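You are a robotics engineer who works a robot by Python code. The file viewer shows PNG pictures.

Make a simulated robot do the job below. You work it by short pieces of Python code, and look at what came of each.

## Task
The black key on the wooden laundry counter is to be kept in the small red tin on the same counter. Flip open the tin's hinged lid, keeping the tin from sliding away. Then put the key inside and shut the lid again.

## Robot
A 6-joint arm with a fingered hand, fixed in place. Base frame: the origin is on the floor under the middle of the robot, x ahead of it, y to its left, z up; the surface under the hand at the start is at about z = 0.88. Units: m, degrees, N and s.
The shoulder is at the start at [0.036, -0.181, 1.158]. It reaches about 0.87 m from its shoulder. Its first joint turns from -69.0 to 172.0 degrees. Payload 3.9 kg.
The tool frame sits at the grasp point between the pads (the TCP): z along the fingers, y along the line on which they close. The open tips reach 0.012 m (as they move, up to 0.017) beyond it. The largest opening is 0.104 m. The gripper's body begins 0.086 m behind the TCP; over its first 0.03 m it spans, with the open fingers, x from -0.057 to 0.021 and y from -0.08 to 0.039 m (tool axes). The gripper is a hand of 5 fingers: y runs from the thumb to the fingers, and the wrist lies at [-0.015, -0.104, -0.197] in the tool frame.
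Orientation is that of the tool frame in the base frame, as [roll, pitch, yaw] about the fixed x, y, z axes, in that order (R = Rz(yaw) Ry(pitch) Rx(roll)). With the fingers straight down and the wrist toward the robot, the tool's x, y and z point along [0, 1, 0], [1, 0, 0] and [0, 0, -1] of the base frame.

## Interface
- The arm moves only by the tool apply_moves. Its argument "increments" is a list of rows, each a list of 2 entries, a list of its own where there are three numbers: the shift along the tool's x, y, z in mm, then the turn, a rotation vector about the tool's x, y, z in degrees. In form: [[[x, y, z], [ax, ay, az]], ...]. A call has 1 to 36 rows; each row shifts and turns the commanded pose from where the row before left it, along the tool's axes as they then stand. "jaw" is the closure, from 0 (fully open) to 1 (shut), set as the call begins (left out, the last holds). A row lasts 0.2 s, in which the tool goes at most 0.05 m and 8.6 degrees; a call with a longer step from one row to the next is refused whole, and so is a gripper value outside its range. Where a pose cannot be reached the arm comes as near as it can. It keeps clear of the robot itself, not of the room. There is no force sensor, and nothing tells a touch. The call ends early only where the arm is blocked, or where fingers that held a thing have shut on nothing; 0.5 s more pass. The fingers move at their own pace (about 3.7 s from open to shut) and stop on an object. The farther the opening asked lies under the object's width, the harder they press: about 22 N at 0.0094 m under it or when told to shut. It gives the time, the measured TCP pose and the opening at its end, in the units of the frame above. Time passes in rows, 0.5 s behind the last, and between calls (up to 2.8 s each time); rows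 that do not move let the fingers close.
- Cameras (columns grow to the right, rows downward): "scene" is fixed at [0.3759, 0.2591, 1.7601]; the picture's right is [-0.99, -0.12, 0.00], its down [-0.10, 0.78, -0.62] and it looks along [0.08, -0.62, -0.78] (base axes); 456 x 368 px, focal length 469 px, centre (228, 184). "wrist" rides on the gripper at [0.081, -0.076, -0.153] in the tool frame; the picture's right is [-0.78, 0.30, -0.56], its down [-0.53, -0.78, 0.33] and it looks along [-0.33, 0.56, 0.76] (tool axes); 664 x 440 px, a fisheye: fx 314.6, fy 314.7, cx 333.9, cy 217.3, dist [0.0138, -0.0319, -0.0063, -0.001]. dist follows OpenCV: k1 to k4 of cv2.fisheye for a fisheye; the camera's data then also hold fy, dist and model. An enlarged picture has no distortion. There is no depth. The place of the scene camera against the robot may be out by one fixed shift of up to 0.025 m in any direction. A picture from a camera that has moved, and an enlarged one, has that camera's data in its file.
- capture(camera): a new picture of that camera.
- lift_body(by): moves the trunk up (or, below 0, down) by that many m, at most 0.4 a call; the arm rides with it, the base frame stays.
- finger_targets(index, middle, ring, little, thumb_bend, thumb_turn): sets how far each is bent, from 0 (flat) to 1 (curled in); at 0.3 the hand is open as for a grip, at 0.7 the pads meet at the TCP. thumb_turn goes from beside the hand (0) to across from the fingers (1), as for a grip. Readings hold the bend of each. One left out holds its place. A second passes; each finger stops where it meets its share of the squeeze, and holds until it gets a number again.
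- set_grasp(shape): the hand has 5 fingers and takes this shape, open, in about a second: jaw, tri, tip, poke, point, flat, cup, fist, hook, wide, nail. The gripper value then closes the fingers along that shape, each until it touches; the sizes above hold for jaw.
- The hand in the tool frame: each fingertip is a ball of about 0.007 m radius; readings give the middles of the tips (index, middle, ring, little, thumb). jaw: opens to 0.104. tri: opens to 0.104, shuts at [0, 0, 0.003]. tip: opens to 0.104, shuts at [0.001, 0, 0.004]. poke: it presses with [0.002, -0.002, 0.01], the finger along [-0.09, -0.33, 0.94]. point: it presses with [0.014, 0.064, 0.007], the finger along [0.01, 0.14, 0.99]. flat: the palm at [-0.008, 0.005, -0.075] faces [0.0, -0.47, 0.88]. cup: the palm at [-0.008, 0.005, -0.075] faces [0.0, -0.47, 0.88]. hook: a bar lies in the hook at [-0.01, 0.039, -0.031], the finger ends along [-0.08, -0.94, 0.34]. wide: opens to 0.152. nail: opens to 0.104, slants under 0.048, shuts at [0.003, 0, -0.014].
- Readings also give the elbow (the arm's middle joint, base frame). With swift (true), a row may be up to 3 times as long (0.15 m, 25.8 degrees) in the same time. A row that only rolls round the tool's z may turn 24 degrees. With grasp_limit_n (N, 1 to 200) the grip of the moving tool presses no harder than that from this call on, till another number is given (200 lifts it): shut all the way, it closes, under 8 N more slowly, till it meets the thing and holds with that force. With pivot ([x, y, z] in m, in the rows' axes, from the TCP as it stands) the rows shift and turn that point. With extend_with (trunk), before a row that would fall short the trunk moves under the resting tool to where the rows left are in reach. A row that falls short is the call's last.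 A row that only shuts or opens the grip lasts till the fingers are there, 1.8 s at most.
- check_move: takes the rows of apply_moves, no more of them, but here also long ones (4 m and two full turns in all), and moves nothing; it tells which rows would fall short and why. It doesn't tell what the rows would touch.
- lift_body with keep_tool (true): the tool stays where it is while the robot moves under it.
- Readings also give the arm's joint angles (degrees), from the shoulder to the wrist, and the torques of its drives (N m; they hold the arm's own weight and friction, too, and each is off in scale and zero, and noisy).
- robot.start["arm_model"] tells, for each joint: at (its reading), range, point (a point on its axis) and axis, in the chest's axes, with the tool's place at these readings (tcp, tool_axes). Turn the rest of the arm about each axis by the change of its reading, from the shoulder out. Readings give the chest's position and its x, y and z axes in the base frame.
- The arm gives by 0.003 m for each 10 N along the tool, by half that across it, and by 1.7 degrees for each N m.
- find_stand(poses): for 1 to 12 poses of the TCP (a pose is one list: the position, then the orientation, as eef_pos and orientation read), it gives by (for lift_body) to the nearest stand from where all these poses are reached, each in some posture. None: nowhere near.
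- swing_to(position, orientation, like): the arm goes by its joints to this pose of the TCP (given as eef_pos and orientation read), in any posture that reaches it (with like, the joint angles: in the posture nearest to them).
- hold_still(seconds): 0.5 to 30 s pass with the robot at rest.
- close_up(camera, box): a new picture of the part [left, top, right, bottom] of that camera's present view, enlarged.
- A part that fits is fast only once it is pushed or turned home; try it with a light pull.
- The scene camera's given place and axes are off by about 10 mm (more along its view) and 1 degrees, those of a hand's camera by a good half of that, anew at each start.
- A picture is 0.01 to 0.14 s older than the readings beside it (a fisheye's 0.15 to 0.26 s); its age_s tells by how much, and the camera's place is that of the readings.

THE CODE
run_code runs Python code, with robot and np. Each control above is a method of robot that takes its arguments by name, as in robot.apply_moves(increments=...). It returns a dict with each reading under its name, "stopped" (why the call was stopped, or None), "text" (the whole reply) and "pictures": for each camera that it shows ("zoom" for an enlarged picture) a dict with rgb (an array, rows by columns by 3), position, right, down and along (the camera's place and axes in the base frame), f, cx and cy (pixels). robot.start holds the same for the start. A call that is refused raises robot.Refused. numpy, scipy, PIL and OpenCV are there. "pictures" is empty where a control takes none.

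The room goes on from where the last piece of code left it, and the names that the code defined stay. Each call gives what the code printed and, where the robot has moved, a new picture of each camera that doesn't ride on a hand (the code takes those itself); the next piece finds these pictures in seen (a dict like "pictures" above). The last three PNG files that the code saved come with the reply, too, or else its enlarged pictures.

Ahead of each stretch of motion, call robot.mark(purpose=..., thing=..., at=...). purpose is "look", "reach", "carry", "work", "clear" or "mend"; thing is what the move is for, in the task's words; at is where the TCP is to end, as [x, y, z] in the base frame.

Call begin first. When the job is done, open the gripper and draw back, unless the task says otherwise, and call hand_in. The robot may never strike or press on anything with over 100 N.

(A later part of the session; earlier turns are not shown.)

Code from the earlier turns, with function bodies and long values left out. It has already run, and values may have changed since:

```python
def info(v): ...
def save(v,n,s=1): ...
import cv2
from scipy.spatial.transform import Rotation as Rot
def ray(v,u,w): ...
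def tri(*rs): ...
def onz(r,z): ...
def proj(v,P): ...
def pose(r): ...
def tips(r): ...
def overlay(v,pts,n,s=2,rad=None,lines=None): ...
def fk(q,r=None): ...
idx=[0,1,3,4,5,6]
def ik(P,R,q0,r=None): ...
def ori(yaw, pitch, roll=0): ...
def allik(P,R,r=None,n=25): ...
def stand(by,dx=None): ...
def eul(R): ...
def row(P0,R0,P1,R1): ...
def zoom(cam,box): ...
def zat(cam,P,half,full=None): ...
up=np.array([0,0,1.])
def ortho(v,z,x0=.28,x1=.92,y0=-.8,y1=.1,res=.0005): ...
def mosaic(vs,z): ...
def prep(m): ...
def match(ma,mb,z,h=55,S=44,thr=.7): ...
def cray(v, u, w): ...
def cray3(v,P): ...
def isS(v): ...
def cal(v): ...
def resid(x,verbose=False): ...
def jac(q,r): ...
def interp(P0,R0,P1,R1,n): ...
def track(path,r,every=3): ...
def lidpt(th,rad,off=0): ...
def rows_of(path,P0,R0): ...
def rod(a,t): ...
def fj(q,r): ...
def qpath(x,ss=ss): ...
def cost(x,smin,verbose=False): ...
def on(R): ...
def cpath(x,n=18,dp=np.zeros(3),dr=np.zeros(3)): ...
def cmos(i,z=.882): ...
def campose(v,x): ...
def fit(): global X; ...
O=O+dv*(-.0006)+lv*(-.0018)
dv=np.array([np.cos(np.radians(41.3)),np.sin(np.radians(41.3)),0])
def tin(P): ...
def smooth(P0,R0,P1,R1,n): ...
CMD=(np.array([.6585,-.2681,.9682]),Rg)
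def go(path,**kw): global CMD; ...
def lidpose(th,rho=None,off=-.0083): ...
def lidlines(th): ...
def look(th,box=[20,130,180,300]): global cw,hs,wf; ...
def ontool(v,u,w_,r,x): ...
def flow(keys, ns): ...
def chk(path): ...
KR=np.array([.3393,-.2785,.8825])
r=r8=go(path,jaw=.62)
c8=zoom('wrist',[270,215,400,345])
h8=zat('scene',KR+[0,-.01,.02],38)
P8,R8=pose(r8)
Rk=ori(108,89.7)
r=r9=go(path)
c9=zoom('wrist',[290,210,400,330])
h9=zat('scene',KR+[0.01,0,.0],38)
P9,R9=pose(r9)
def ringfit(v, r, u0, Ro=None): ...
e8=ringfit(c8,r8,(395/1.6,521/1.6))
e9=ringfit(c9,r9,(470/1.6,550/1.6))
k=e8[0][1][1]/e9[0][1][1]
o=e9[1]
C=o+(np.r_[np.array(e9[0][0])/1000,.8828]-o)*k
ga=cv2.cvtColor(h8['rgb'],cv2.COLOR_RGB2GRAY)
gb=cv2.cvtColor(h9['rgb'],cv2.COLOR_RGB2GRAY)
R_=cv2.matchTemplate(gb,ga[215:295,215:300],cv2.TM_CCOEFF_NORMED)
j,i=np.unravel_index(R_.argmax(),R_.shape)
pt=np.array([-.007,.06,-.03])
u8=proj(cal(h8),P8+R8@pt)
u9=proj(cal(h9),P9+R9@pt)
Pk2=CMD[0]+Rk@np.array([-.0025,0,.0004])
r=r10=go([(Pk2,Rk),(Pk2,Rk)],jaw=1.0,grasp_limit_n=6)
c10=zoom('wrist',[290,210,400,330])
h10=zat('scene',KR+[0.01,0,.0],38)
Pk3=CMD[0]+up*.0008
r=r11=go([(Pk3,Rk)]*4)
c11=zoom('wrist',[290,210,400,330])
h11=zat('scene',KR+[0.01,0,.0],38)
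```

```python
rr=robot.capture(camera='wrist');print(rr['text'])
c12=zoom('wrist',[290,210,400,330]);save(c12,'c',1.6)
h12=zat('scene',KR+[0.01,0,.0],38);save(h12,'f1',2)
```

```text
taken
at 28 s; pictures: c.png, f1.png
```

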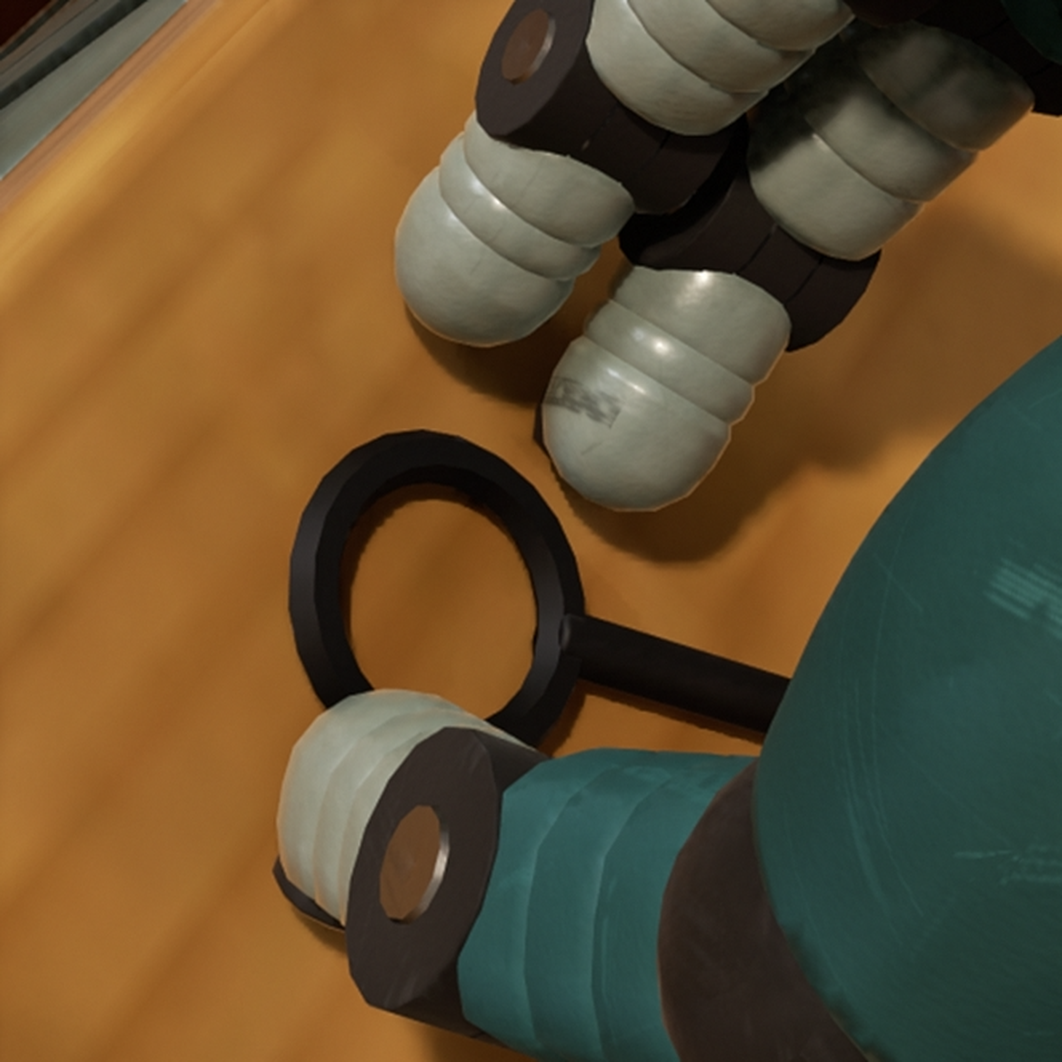

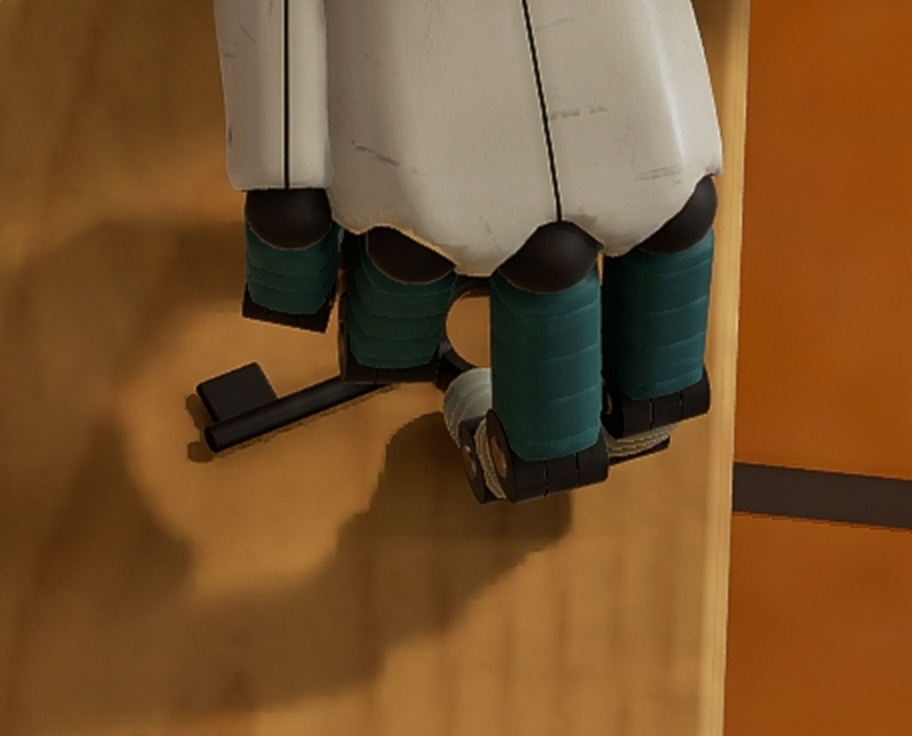

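```python
def intool(v,u,w_,r,z):
    P,R=pose(r);o,D=ray(cal(v),u,w_);o=R.T@(o-P);D=R.T@D;return o+D*(z-o[2])/D[2]
for v,r_,uc,us in ((c9,r9,(470,550),(835,611)),(c10,r10,(450,568),(815,627)),(c12,r11,(436,608),(775,704))):
    C=intool(v,uc[0]/1.6,uc[1]/1.6,r_,.0088);Sx=intool(v,us[0]/1.6,us[1]/1.6,r_,.0088);ax=(Sx-C)/np.linalg.norm(Sx-C);nx=np.cross(ax,[0,0,1])
    F=np.array(r_['fingertips'])[[0,1,4]]-C
    print(C.round(4).tolist(),np.degrees(np.arctan2(ax[1],-ax[0])).round(1),(np.c_[F@ax,F@nx]*1000).round(1).tolist())
print(intool(c12,484/1.6,257/1.6,r11,.0042),intool(c12,636/1.6,420/1.6,r11,.0039))
for v,u in ((h9,(245,500)),(h10,(234,478)),(h12,(212,438))): print(onz(ray(cal(v),u[0]/2,u[1]/2),.8825).round(4).tolist())
```

```text
[-0.0027, 0.0006, 0.0088] 20.1 [[-1.4, 29.4], [15.0, 22.9], [-11.9, -26.1]]
[-0.0008, -0.003, 0.0088] 20.2 [[0.5, 29.3], [15.0, 17.6], [-8.9, -20.5]]
[-0.0018, -0.0051, 0.0088] 14.1 [[-4.4, 23.8], [11.5, 16.0], [-7.4, -17.6]]
[0.006 0.02  0.004] [-0.011  0.015  0.004]
[0.3836, -0.2448, 0.8825]
[0.3858, -0.2489, 0.8825]
[0.3903, -0.2564, 0.8825]
at 28 s; pictures: none, as the robot has not moved
```

```python
r=r13=go([CMD]*2,jaw=1.0,grasp_limit_n=7);print(r['fingertips'],r['bend'])
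c13=zoom('wrist',[290,210,400,330]);save(c13,'c',1.6)
h13=zat('scene',KR+[0.01,0,.0],38);save(h13,'f1',2)
```

```text
stopped None pos [0.3406, -0.2787, 0.8915] err mm [-0.7  1.7  1.2] deg [ 0.3 -0.2 -0. ] w 0.022
[17.2, 58.7, 0.0, 124.7, 106.4, -102.9, -62.0] [5.31, 9.7, -0.62, 1.6, 0.09, 0.45, -0.2] [0.096, -0.4625, 0.997]
[[0.0076, 0.016, 0.0044], [-0.0078, 0.0123, 0.0038], [-0.0248, -0.006, -0.0632], [-0.0367, -0.0071, -0.0677], [0.0016, -0.0229, 0.0026]] [0.63, 0.66, 1.0, 1.0, 0.58, 1.0]
at 29 s; pictures: scene, c.png, f1.png
```

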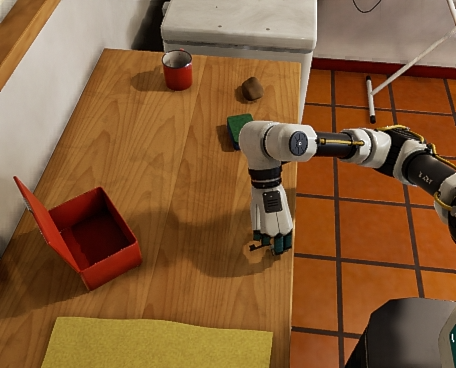

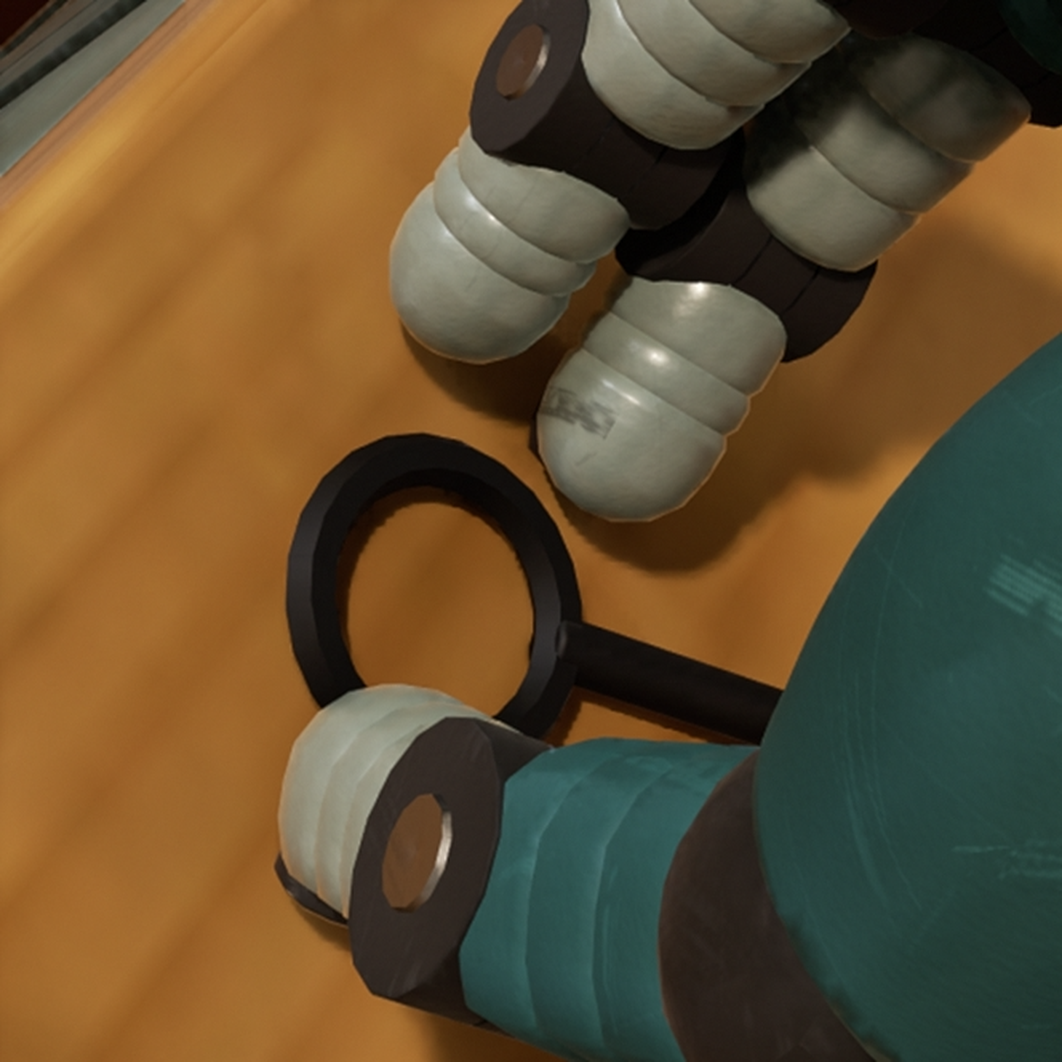

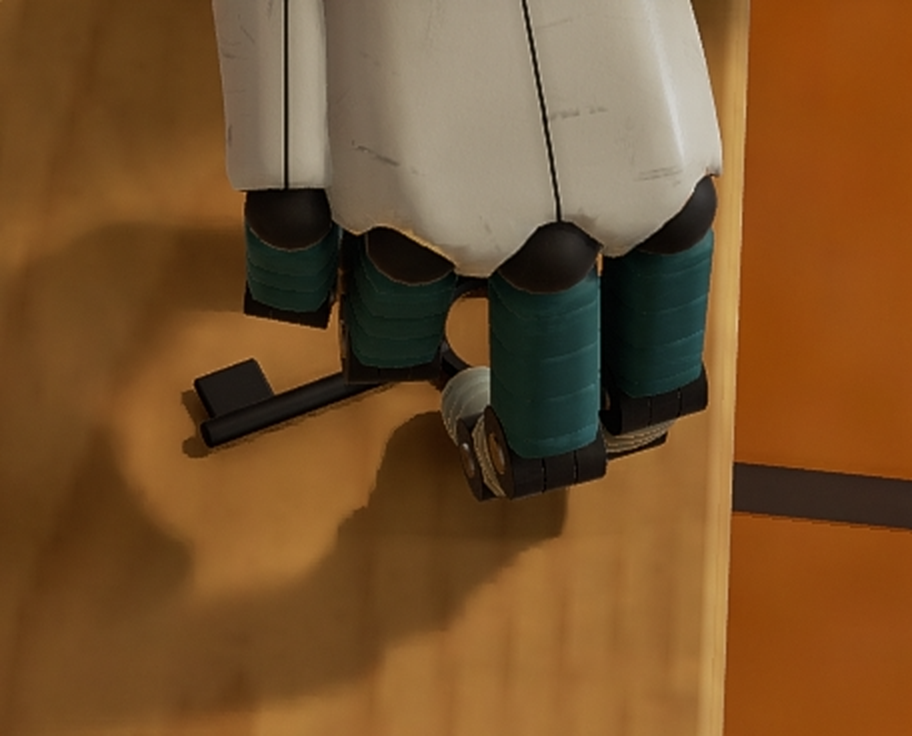

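```python
Pl=CMD[0].copy()
robot.mark(purpose='carry',thing="the black key",at=list(O+dv*.06+up*.91))
r=r14=go([(Pl+up*z_,Rk) for z_ in (.001,.0025,.005,.009,.015,.023,.030)]);print(r['fingertips'],r['bend'])
c14=zoom('wrist',[280,210,410,345]);save(c14,'c',1.6)
h14=zat('scene',KR+[0.01,0,.02],38);save(h14,'f1',2)
```

```text
stopped stopped in row 7: the held thing left the tool; the commanded pose is now the measured one pos [0.3402, -0.2785, 0.9164] err mm [-1.1  1.9 -3.9] deg [ 0.1 -0.1  0.1] w 0.0012
[20.1, 61.3, 0.0, 125.3, 110.6, -102.7, -59.8] [7.76, 9.79, -0.53, 1.71, 0.02, 0.3, -0.03] [0.1019, -0.4749, 1.0151]
time_s: 30.5
eef_pos: [0.3402, -0.2785, 0.9164]
orientation: [179.8, 0.1, -162.1]
grip_width: 0.0012
shape: tri
bend: [0.67, 0.71, 0.95, 0.96, 0.69, 1.0]
fingertips: [[0.0091, 0.0085, 0.0034], [-0.0089, 0.0049, 0.0035], [-0.0253, -0.0069, -0.0559], [-0.0372, -0.0095, -0.0619], [-0.0001, -0.0104, 0.0032]]
joint angles: [20.1, 61.3, 0.0, 125.3, 110.6, -102.7, -59.8]
joint torques: [7.76, 9.79, -0.53, 1.71, 0.02, 0.3, -0.03]
elbow: [0.1019, -0.4749, 1.0151]
joints allow a turn about the tool's z of: [10.0, -10.0]
trunk travel left (down, up): [-0.266, 0.192]
chest position: [-0.0023, -0.0045, 1.1612]
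chest axes: [[0.9952, 0.0003, -0.0982], [0.0, 1.0, 0.0035], [0.0982, -0.0035, 0.9952]]
stopped in row 7: the held thing left the tool; the commanded pose is now the measured one
[[0.0091, 0.0085, 0.0034], [-0.0089, 0.0049, 0.0035], [-0.0253, -0.0069, -0.0559], [-0.0372, -0.0095, -0.0619], [-0.0001, -0.0104, 0.0032]] [0.67, 0.71, 0.95, 0.96, 0.69, 1.0]
at 31 s; pictures: scene, c.png, f1.png
```

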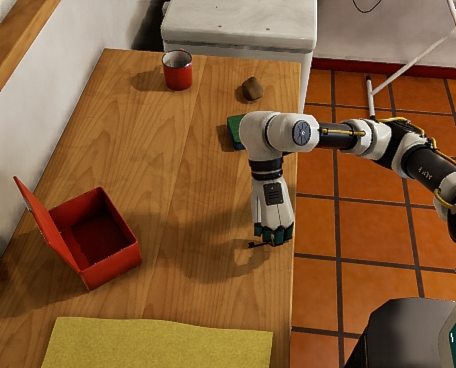

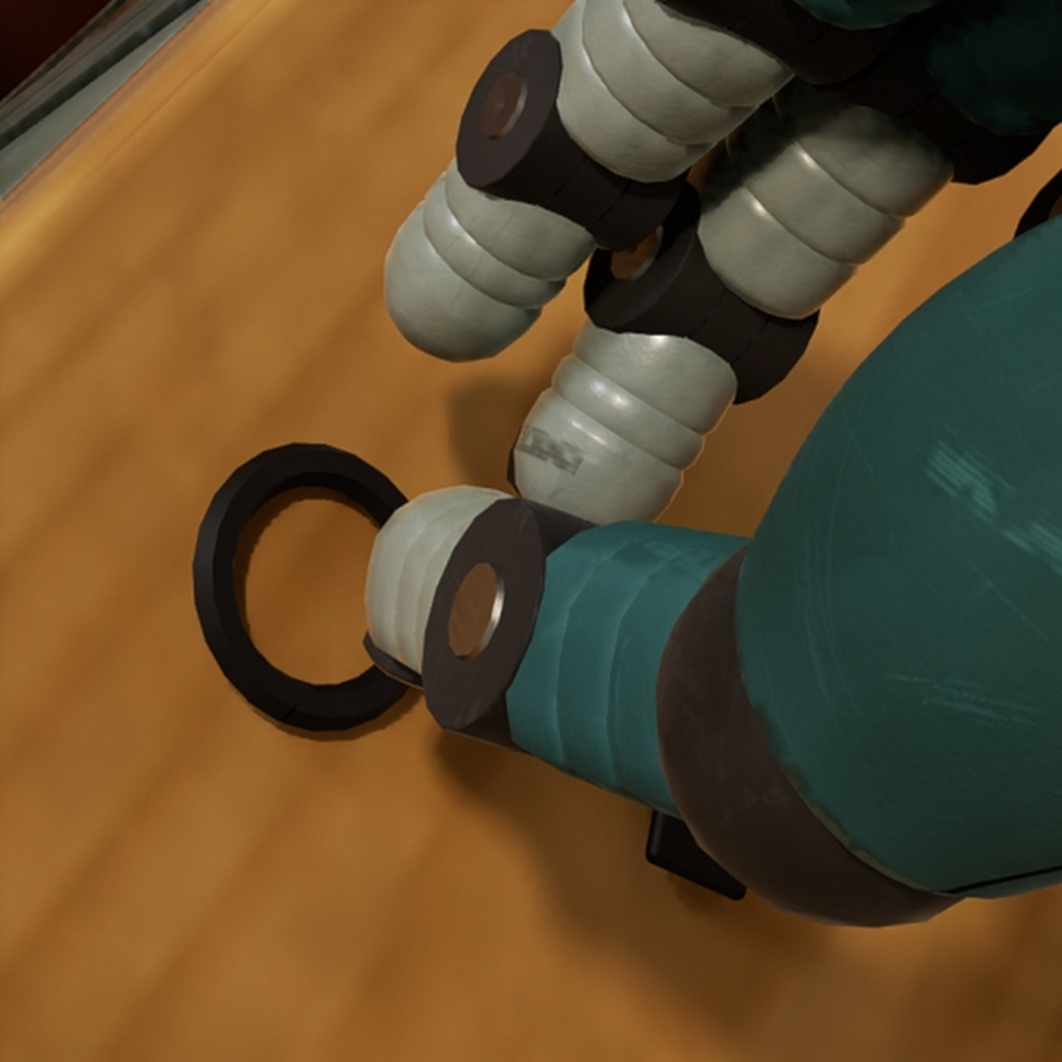

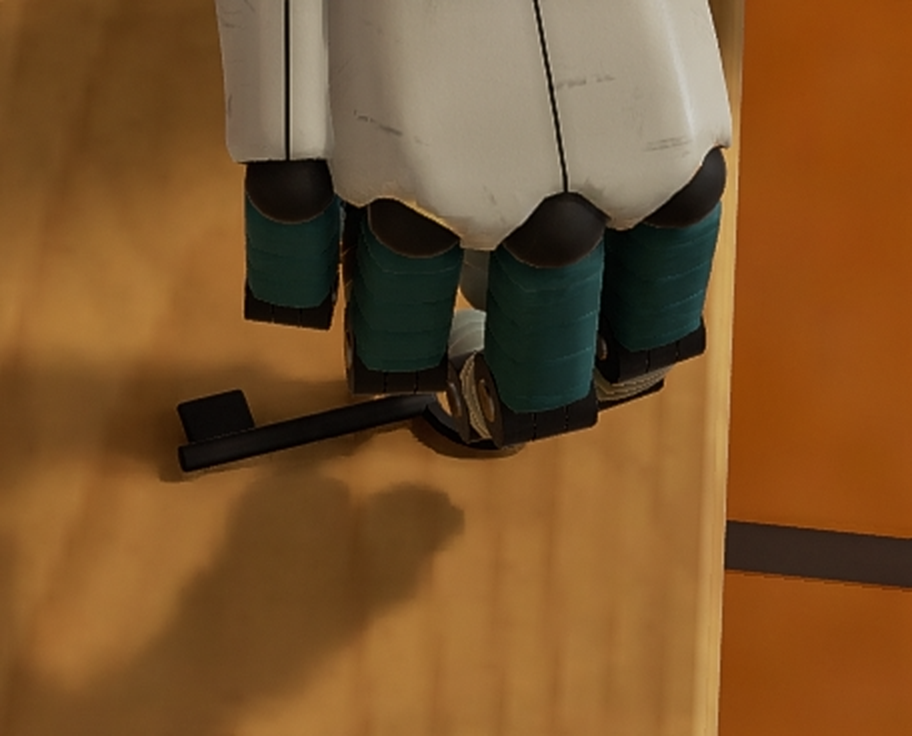

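```python
CMD=pose(r14)
for v,r_,uf,us in ((c8,r8,(752,211),(811,386)),(c9,r9,(686,268),(717,323)),(c13,r13,(632,430),(662,478))):
    P,R=pose(r_);f=intool(v,uf[0]/1.6,uf[1]/1.6,r_,.0039)
    for dz in (0,.002):
        s=intool(v,us[0]/1.6,us[1]/1.6,r_,P[2]-.8798+dz);print(P[2],f.round(4).tolist(),((s-f)*1000).round(1),(s-f)[:2]/(s-f)[2])
for r_ in (r8,r9,r10,r11,r13,r14):
    J=fj(r_['joint angles'],r_)[2];print(np.array(r_['joint torques'])[idx])
print(J[:3]*.3)
def gam(v,g=.5): return (255*(v['rgb']/255.)**g).astype(np.uint8)
k1=zoom('wrist',[295,255,355,315]);save(gam(k1),'c',1.5)
k2=zoom('scene',[235,222,291,267]);save(gam(k2),'f1',2.2)
save(gam(c9),'a',1.6)
```

```text
0.9139 [-0.0084, 0.0268, 0.0039] [-30.9   7.2  30.2] [-1.024  0.24 ]
0.9139 [-0.0084, 0.0268, 0.0039] [-32.3   8.5  32.2] [-1.002  0.264]
0.8916 [-0.0109, 0.0297, 0.0039] [-9.2  2.7  7.9] [-1.163  0.34 ]
0.8916 [-0.0109, 0.0297, 0.0039] [-10.4   4.1   9.9] [-1.055  0.412]
0.8915 [-0.0107, 0.0139, 0.0039] [-8.7  2.5  7.8] [-1.113  0.321]
0.8915 [-0.0107, 0.0139, 0.0039] [-9.9  3.7  9.8] [-1.013  0.378]
[ 7.81 10.12  1.31 -0.02  0.31 -0.1 ]
[ 4.75  8.85  1.38 -0.36  0.13 -0.19]
[ 5.04  9.17  1.33 -0.64  0.31 -0.36]
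[ 6.2   8.99  1.82  0.2   0.57 -0.15]
[ 5.31  9.7   1.6   0.09  0.45 -0.2 ]
[ 7.76  9.79  1.71  0.02  0.3  -0.03]
[[ 0.24  -0.024 -0.122 -0.146  0.148 -0.037]
 [-0.    -0.308  0.179  0.164  0.161  0.001]
 [ 0.303  0.091  0.07   0.048  0.043  0.009]]
at 31 s; pictures: c.png, f1.png, a.png
```

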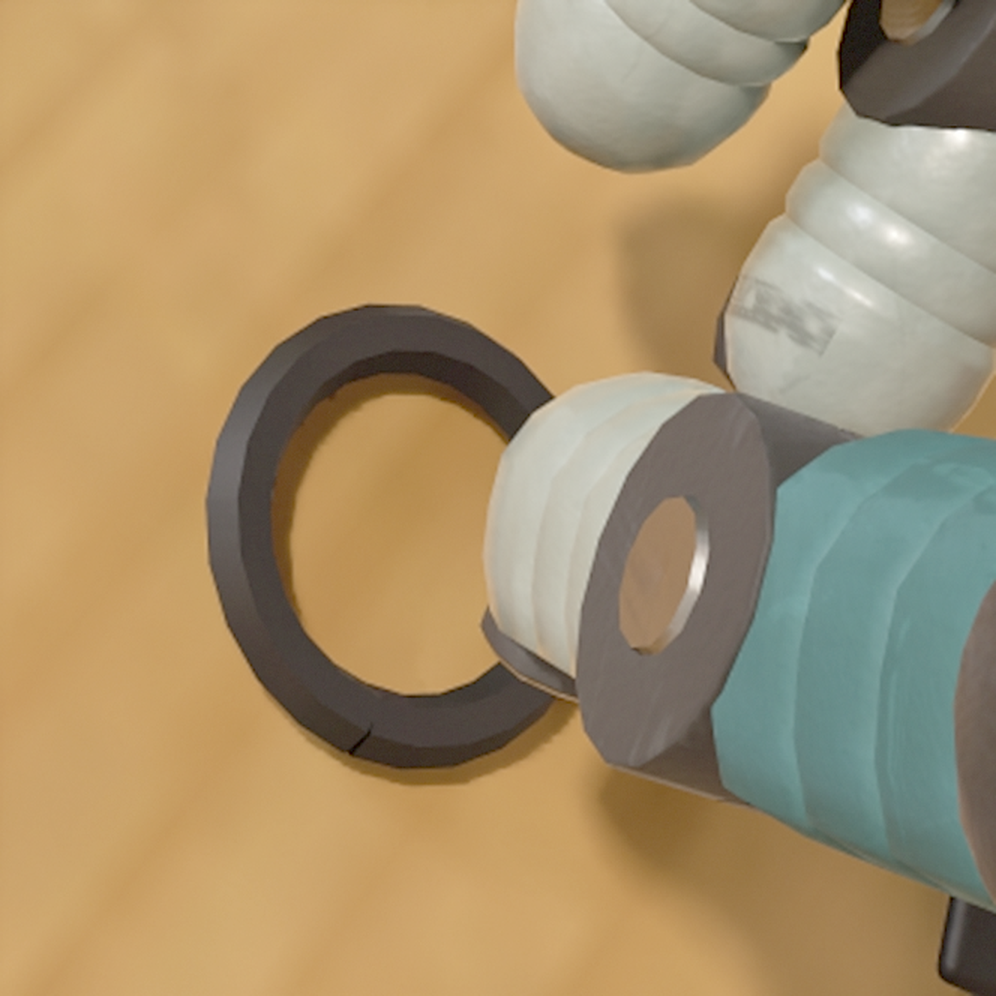

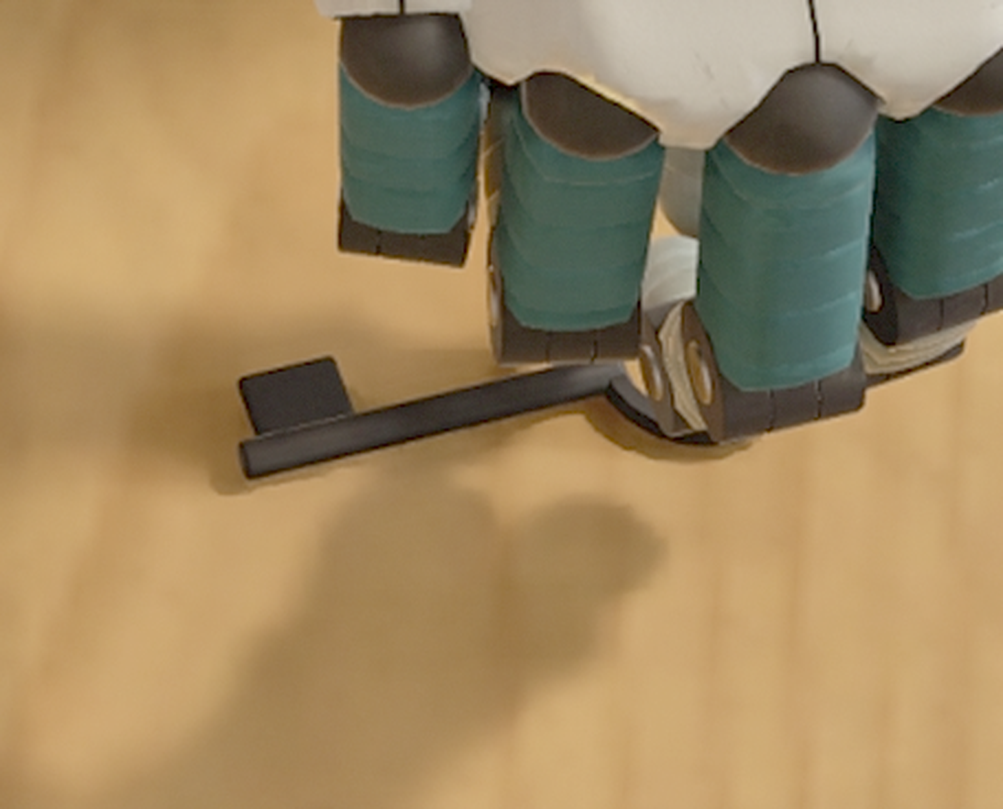

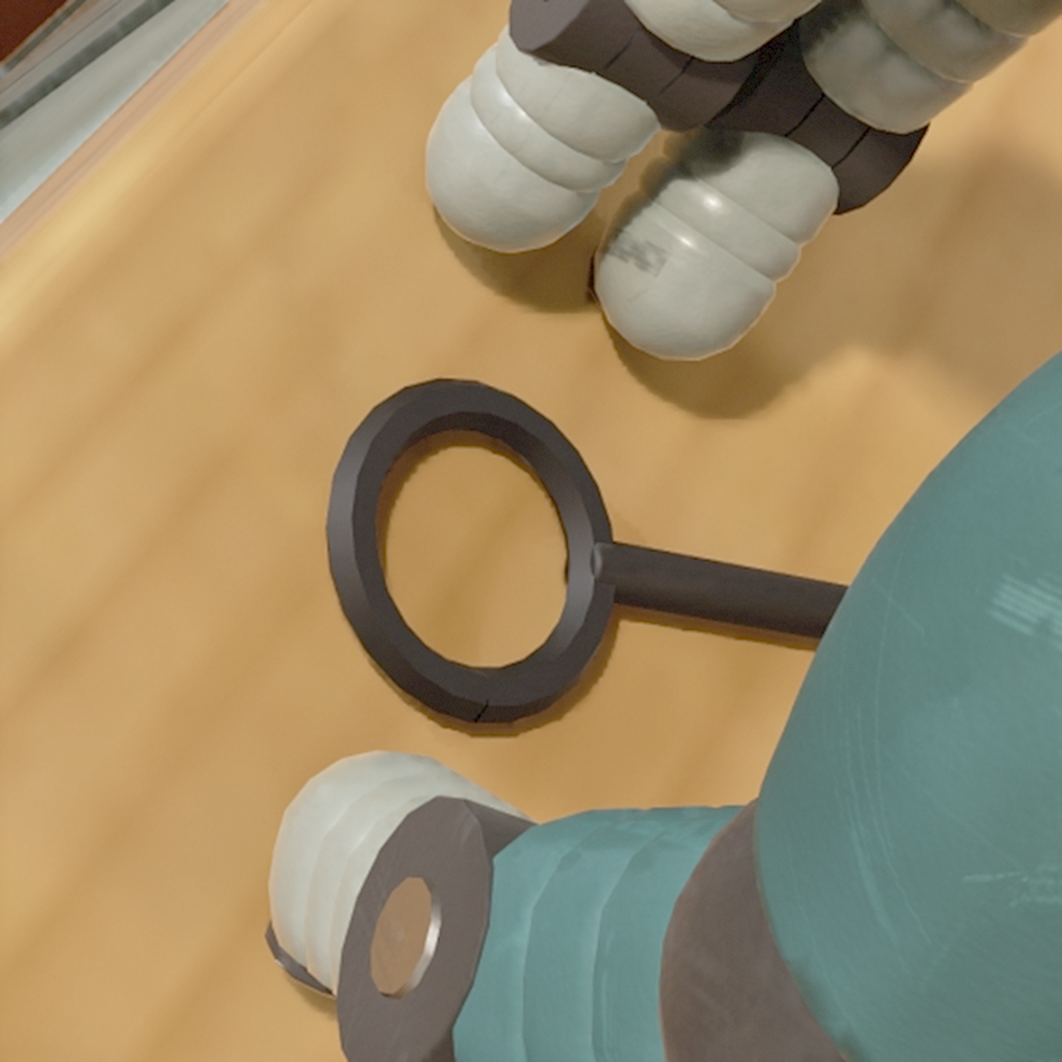

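```python
P14,R14=pose(r14)
Ct=intool(k1,404/1.5,535/1.5,r14,P14[2]-.8825);print('ring tool',Ct.round(4).tolist(),(P14+R14@Ct).round(4).tolist())
a_=onz(ray(cal(k2),246/2.2,459/2.2),.8825);b_=onz(ray(cal(k2),612/2.2,376/2.2),.8825);ax=(a_-b_)/np.linalg.norm(a_-b_)
print(a_.round(4).tolist(),np.degrees(np.arctan2(ax[1],ax[0])),(a_-ax*.0557).round(4).tolist())
o2,_=ortho(cal(k2),.8825,.315,.415,-.33,-.23,.000125);o1,_=ortho(cal(c14),.8825,.315,.415,-.33,-.23,.000125)
save((255*(np.hstack([o2,o1])/255.)**.6).astype(np.uint8),'o')
print(ik(np.array([.342,-.284,.891]),ori(113,89.7),r14['joint angles'],r14))
```

```text
ring tool [-0.0031, -0.0051, 0.0339] [0.3447, -0.2823, 0.8825]
[0.3948, -0.2636, 0.8825] 21.640058003836202 [0.343, -0.2841, 0.8825]
(array([  18.938,   56.058,    0.   ,  122.21 ,  106.649, -108.514,  -66.208]), np.float64(1.9142468630506083e-13))
at 31 s; pictures: o.png
```

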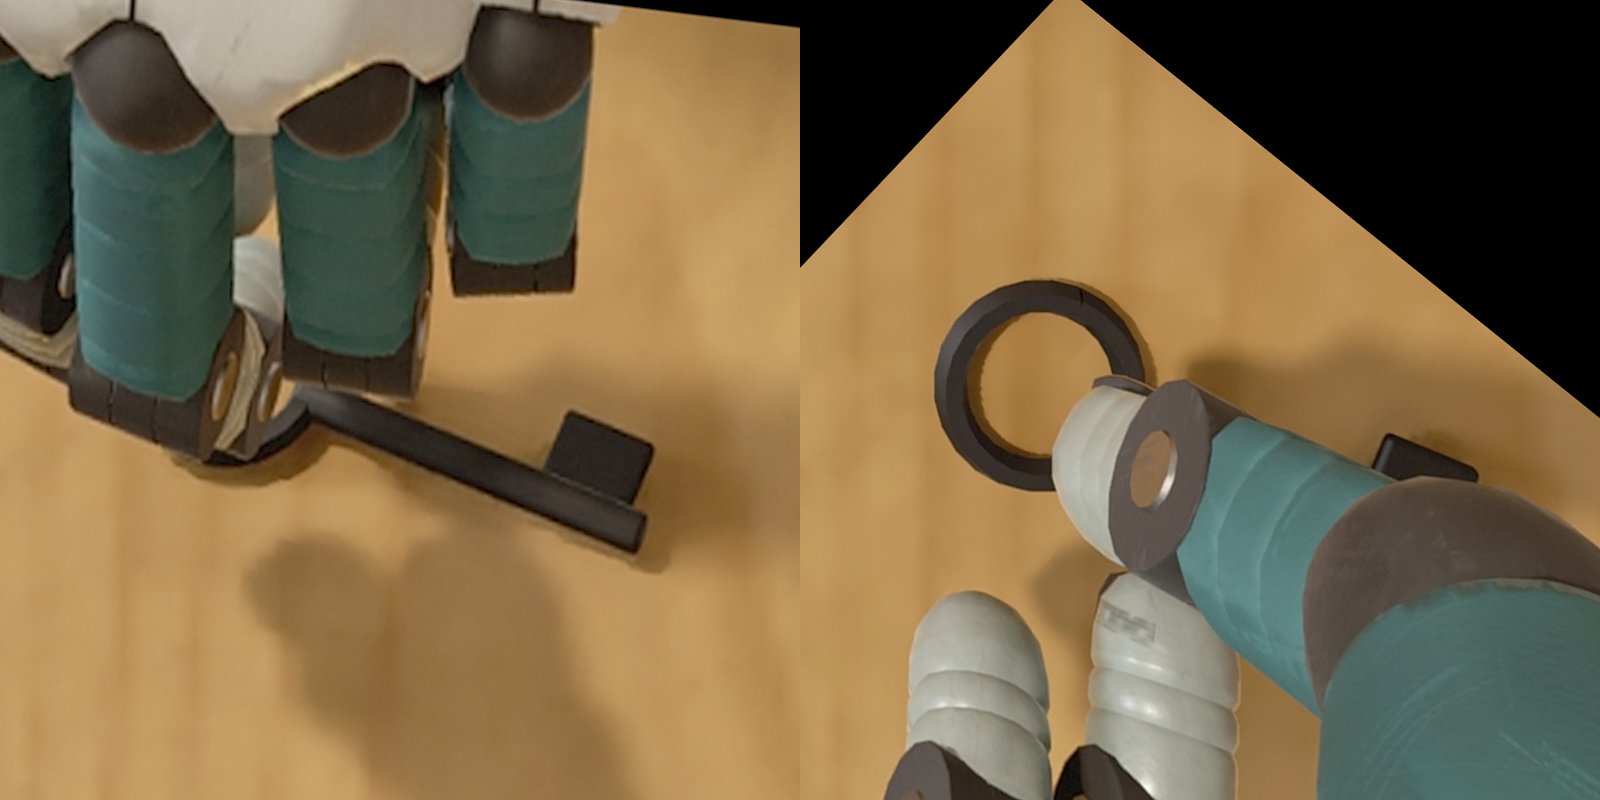

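```python
Rk=ori(111.6,89.7)@Rot.from_euler('y',1,degrees=True).as_matrix();print(Rk[:,0])
Pk=np.array([.3432,-.2838,.8918])
robot.mark(purpose='mend',thing="the black key",at=list(Pk))
path=flow([CMD,(Pk+up*.013,Rk),(Pk,Rk)],[5,4])
r=r15=go(path,jaw=.66);print(r['fingertips'],r['bend'])
def lookkey(r):
    cw=zoom('wrist',[290,210,400,330]);save(gam(cw,.7),'c',1.6)
    hs=zoom('scene',[235,222,291,267]);save(gam(hs,.7),'f1',2)
    return cw,hs
c15,h15=lookkey(r)
```

```text
[-0.93  -0.368  0.017]
stopped None pos [0.3439, -0.2835, 0.893] err mm [0.7 0.3 1.2] deg [-0.1 -0.1 -0.1] w 0.0343
[20.0, 55.2, 0.0, 122.2, 106.6, -109.4, -63.6] [7.42, 10.01, -0.42, 2.25, -0.07, 0.14, -0.1] [0.1135, -0.4532, 0.9819]
[[0.0096, 0.0235, 0.0039], [-0.0086, 0.0249, 0.0043], [-0.0246, -0.0064, -0.0545], [-0.0372, -0.0095, -0.0619], [-0.0005, -0.0254, 0.0027]] [0.56, 0.56, 0.95, 0.96, 0.57, 1.0]
at 33 s; pictures: scene, c.png, f1.png
```

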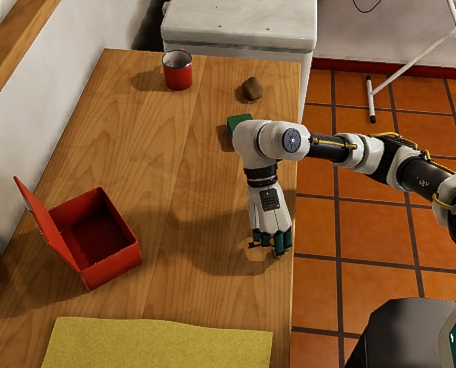

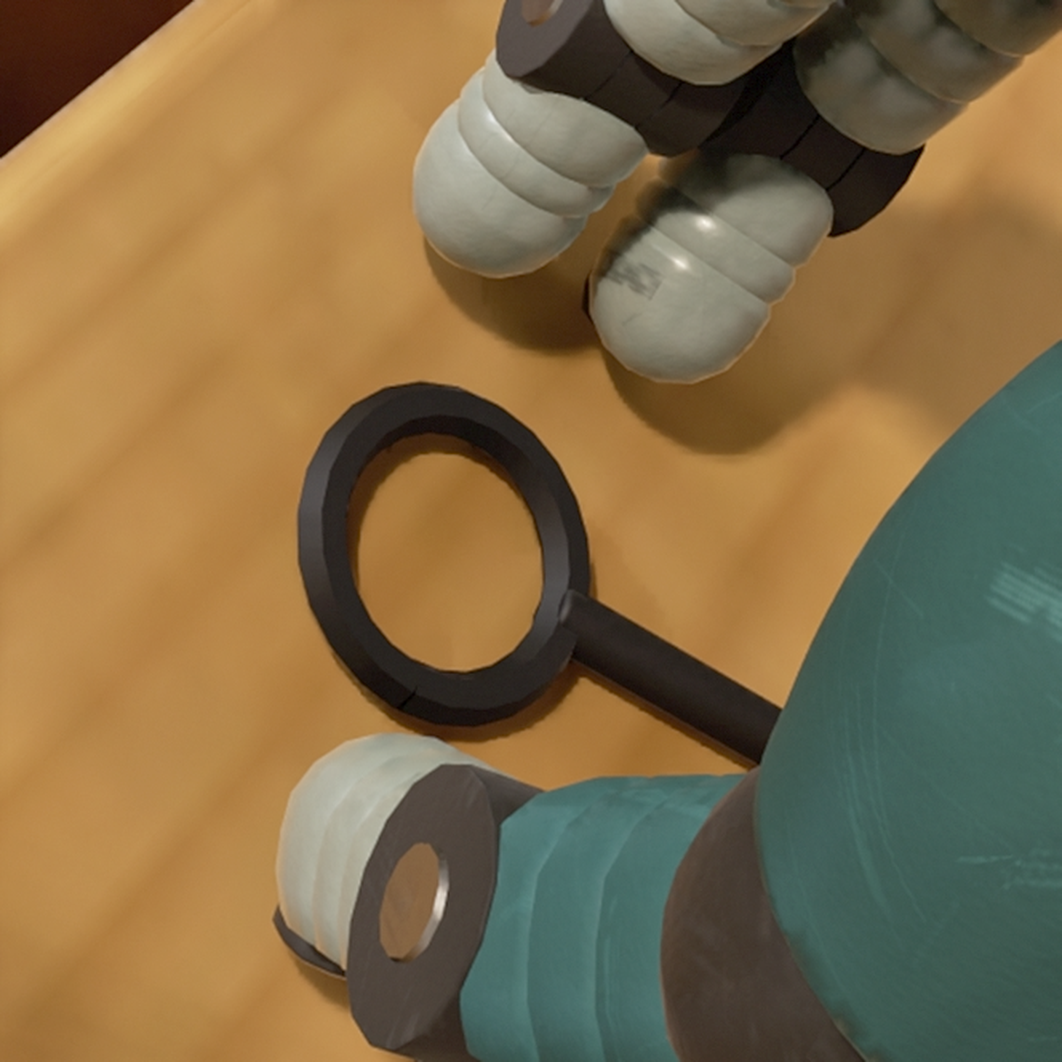

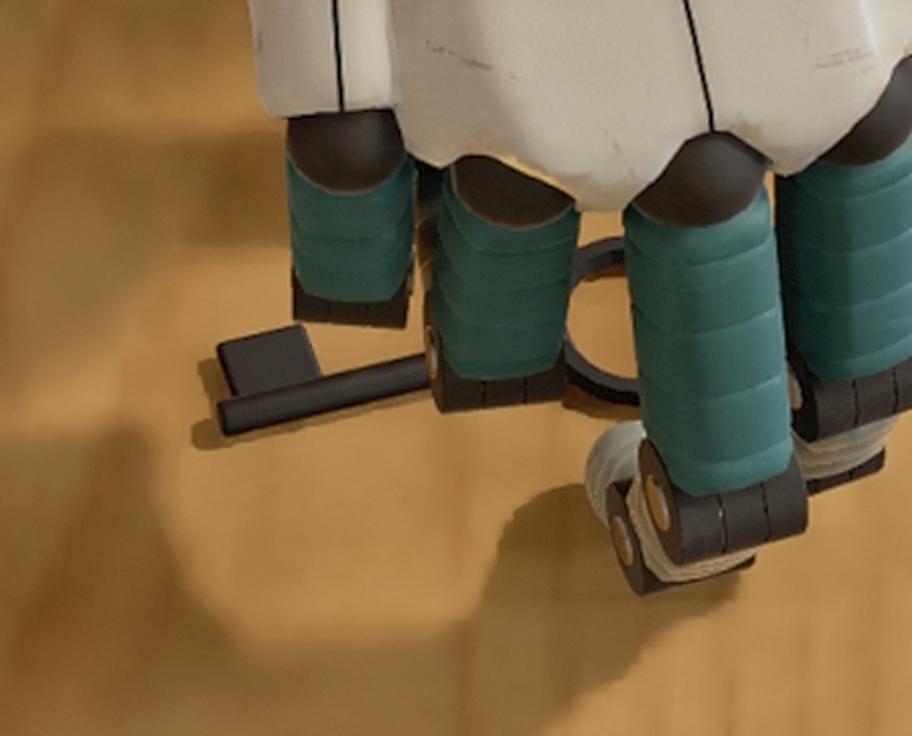

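```python
def keyframe(v,r_,uc,us,z):
    C=intool(v,uc[0]/1.6,uc[1]/1.6,r_,z);Sx=intool(v,us[0]/1.6,us[1]/1.6,r_,z);ax=(Sx-C)/np.linalg.norm(Sx-C);nx=np.cross(ax,[0,0,1])
    F=np.array(r_['fingertips'])[[0,1,4]]-C
    print(C.round(4).tolist(),np.degrees(np.arctan2(ax[1],-ax[0])).round(1),(np.c_[F@ax,F@nx]*1000).round(1).tolist());return C
C=keyframe(c15,r15,(444,554),(770,737),.0105)
Pk=CMD[0]-up*.0025
r=r16=go([(Pk,Rk)])
c16=zoom('wrist',[290,210,400,330]);save(gam(c16,.7),'a',1.6)
r=r17=go([CMD]*4,jaw=1.0,grasp_limit_n=5);print(r['fingertips'],r['bend'])
c17,h17=lookkey(r)
```

```text
[0.001, -0.0001, 0.0105] 1.9 [[-7.8, 23.9], [10.4, 24.7], [0.6, -25.3]]
stopped None pos [0.3441, -0.2838, 0.8926] err mm [0.9 0.  3.3] deg [ 0.3 -0.1  0. ] w 0.0346
[20.0, 55.0, 0.0, 122.3, 106.1, -109.7, -63.6] [5.88, 9.65, -0.76, 2.01, -0.17, 0.07, -0.2] [0.1107, -0.451, 0.9803]
stopped None pos [0.3426, -0.2842, 0.8916] err mm [-0.6 -0.4  2.3] deg [ 0.4 -0.1  0. ] w 0.0152
[20.1, 54.9, 0.0, 122.3, 106.0, -109.8, -63.5] [5.99, 8.72, -0.57, 1.75, 0.11, 0.39, -0.17] [0.1107, -0.451, 0.9803]
[[0.0087, 0.0111, 0.0041], [-0.0091, 0.0119, 0.003], [-0.0242, -0.0069, -0.0629], [-0.0362, -0.0072, -0.0677], [-0.0001, -0.0217, 0.0037]] [0.67, 0.66, 1.0, 1.0, 0.61, 1.0]
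at 35 s; pictures: scene, a.png, c.png, f1.png
```

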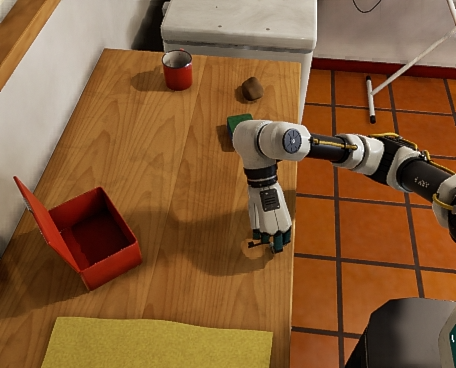

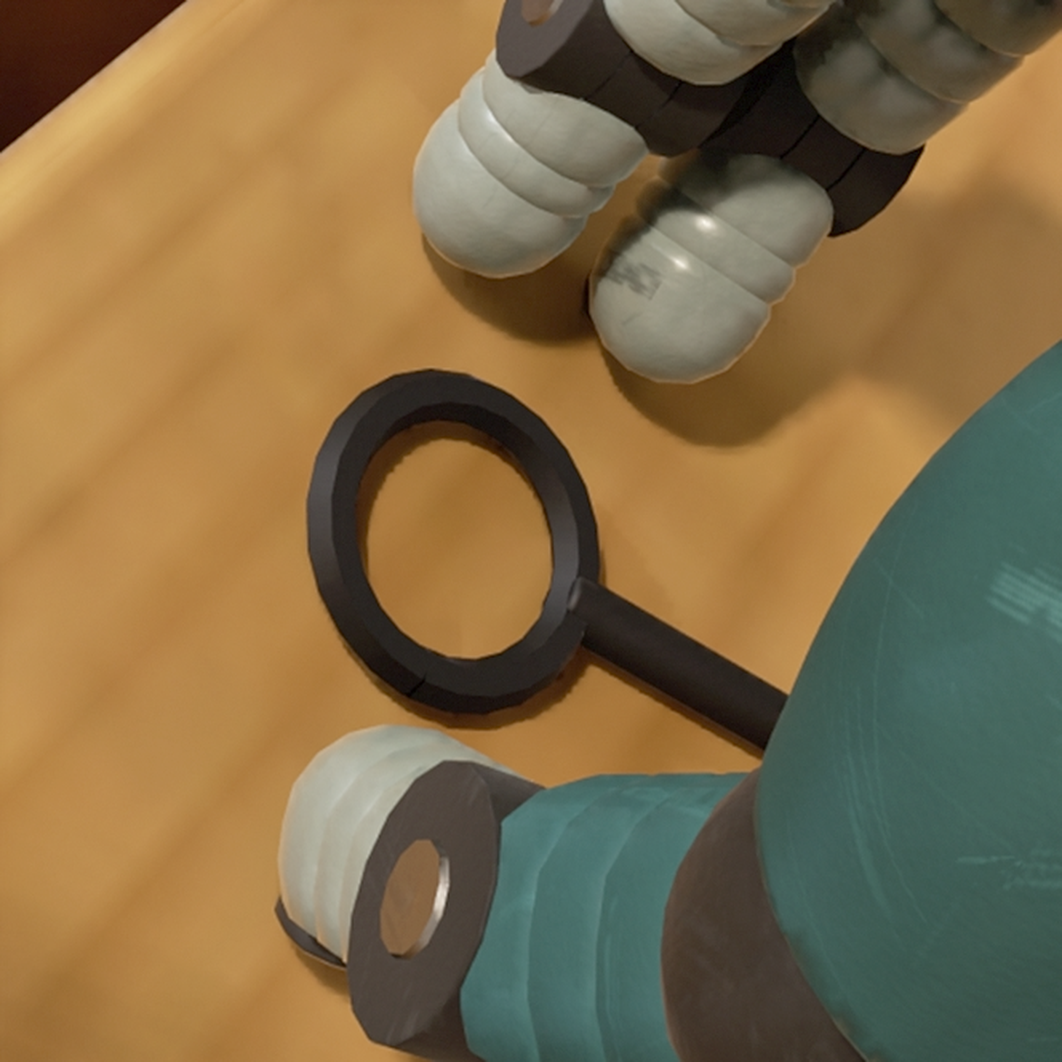

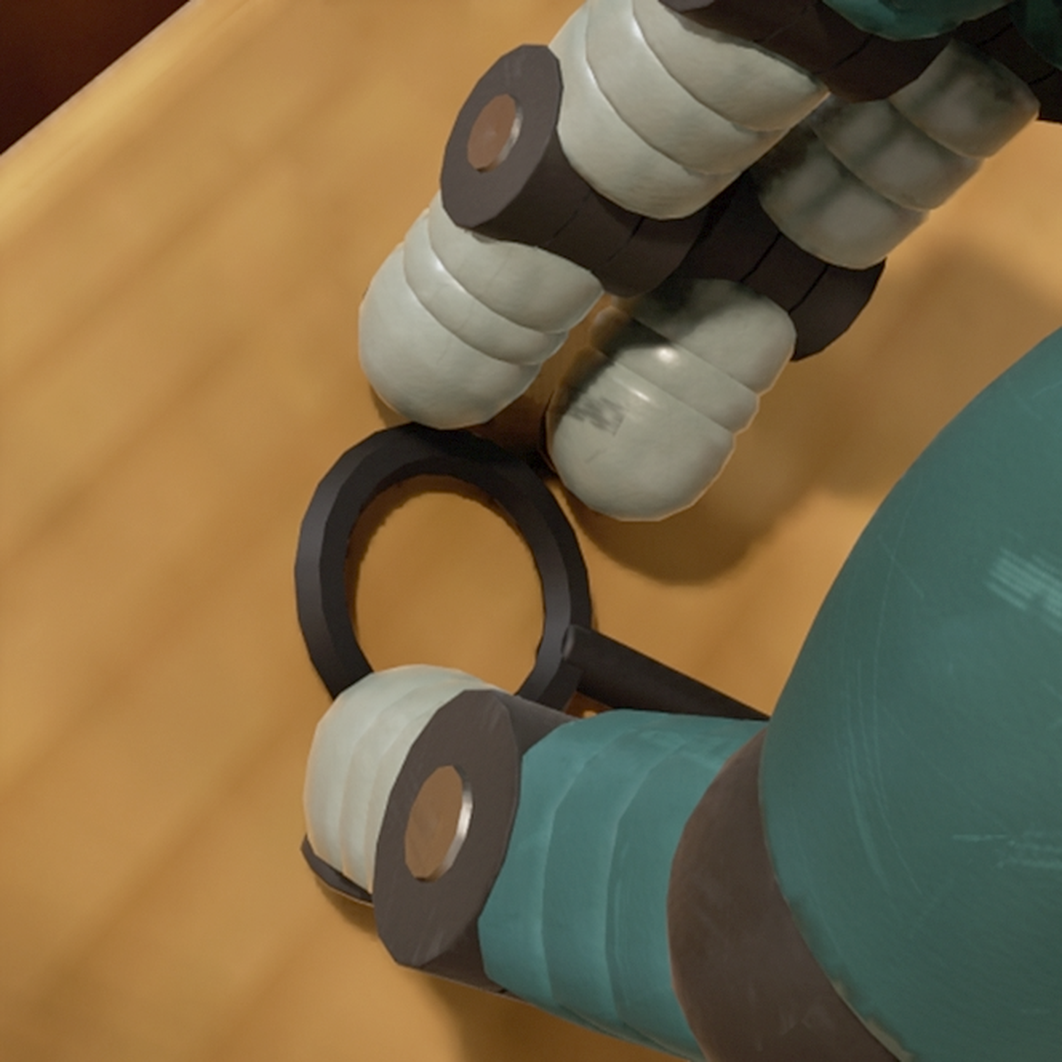

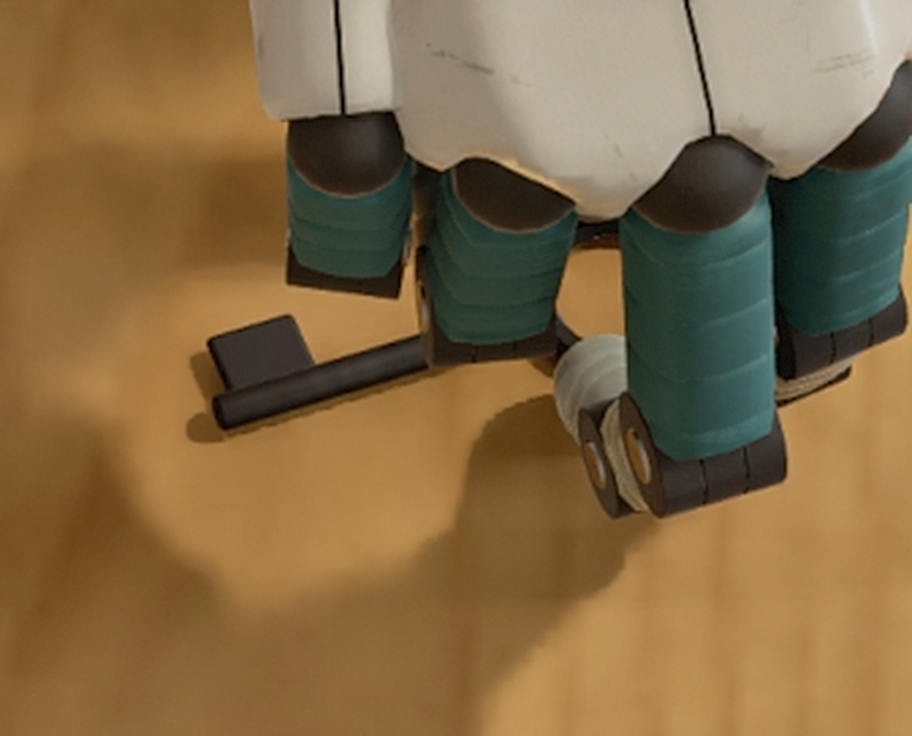

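```python
C=keyframe(c17,r17,(443,597),(720,728),.0095)
for v,r_,uf,us in ((c15,r15,(679,291),(722,362)),(c16,r16,(679,291),(719,352)),(c17,r17,(641,430),(680,490))):
    P,R=pose(r_);f=intool(v,uf[0]/1.6,uf[1]/1.6,r_,.0037)
    s=intool(v,us[0]/1.6,us[1]/1.6,r_,P[2]-.8798);print(P[2],f.round(4).tolist(),((s-f)*1000).round(1))
print(intool(c17,450/1.6,338/1.6,r17,.004))
```

```text
[-0.0025, -0.0053, 0.0095] 5.4 [[-9.6, 17.4], [8.2, 16.5], [-4.0, -16.1]]
0.893 [-0.008, 0.027, 0.0037] [-11.8   3.1   9.5]
0.8926 [-0.009, 0.0252, 0.0037] [-10.9   3.5   9.1]
0.8916 [-0.0113, 0.0126, 0.0037] [-10.    2.2   8.1]
[0.007 0.01  0.004]
at 35 s; pictures: none, as the robot has not moved
```

```python
Pl=CMD[0].copy()
robot.mark(purpose='carry',thing="the black key",at=list(O+dv*.06+up*.91))
r=r18=go([(Pl+up*z_,Rk) for z_ in (.002,.005,.009,.013)]);print(r['fingertips'],r['bend'])
if r['stopped']: CMD=pose(r)
c18,h18=lookkey(r)
```

```text
stopped None pos [0.3445, -0.2845, 0.9022] err mm [ 1.3 -0.7 -0.1] deg [ 0.  -0.1 -0.1] w 0.0116
[21.4, 55.7, 0.0, 122.3, 107.9, -109.9, -62.4] [9.12, 9.67, -0.37, 2.15, 0.12, 0.22, -0.04] [0.1152, -0.4544, 0.9861]
[[0.0086, 0.0071, 0.0041], [-0.0087, 0.0109, 0.0042], [-0.0244, -0.005, -0.0637], [-0.0371, -0.0055, -0.0695], [-0.0004, -0.0153, 0.0026]] [0.7, 0.67, 1.0, 1.0, 0.63, 1.0]
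at 37 s; pictures: scene, c.png, f1.png
```

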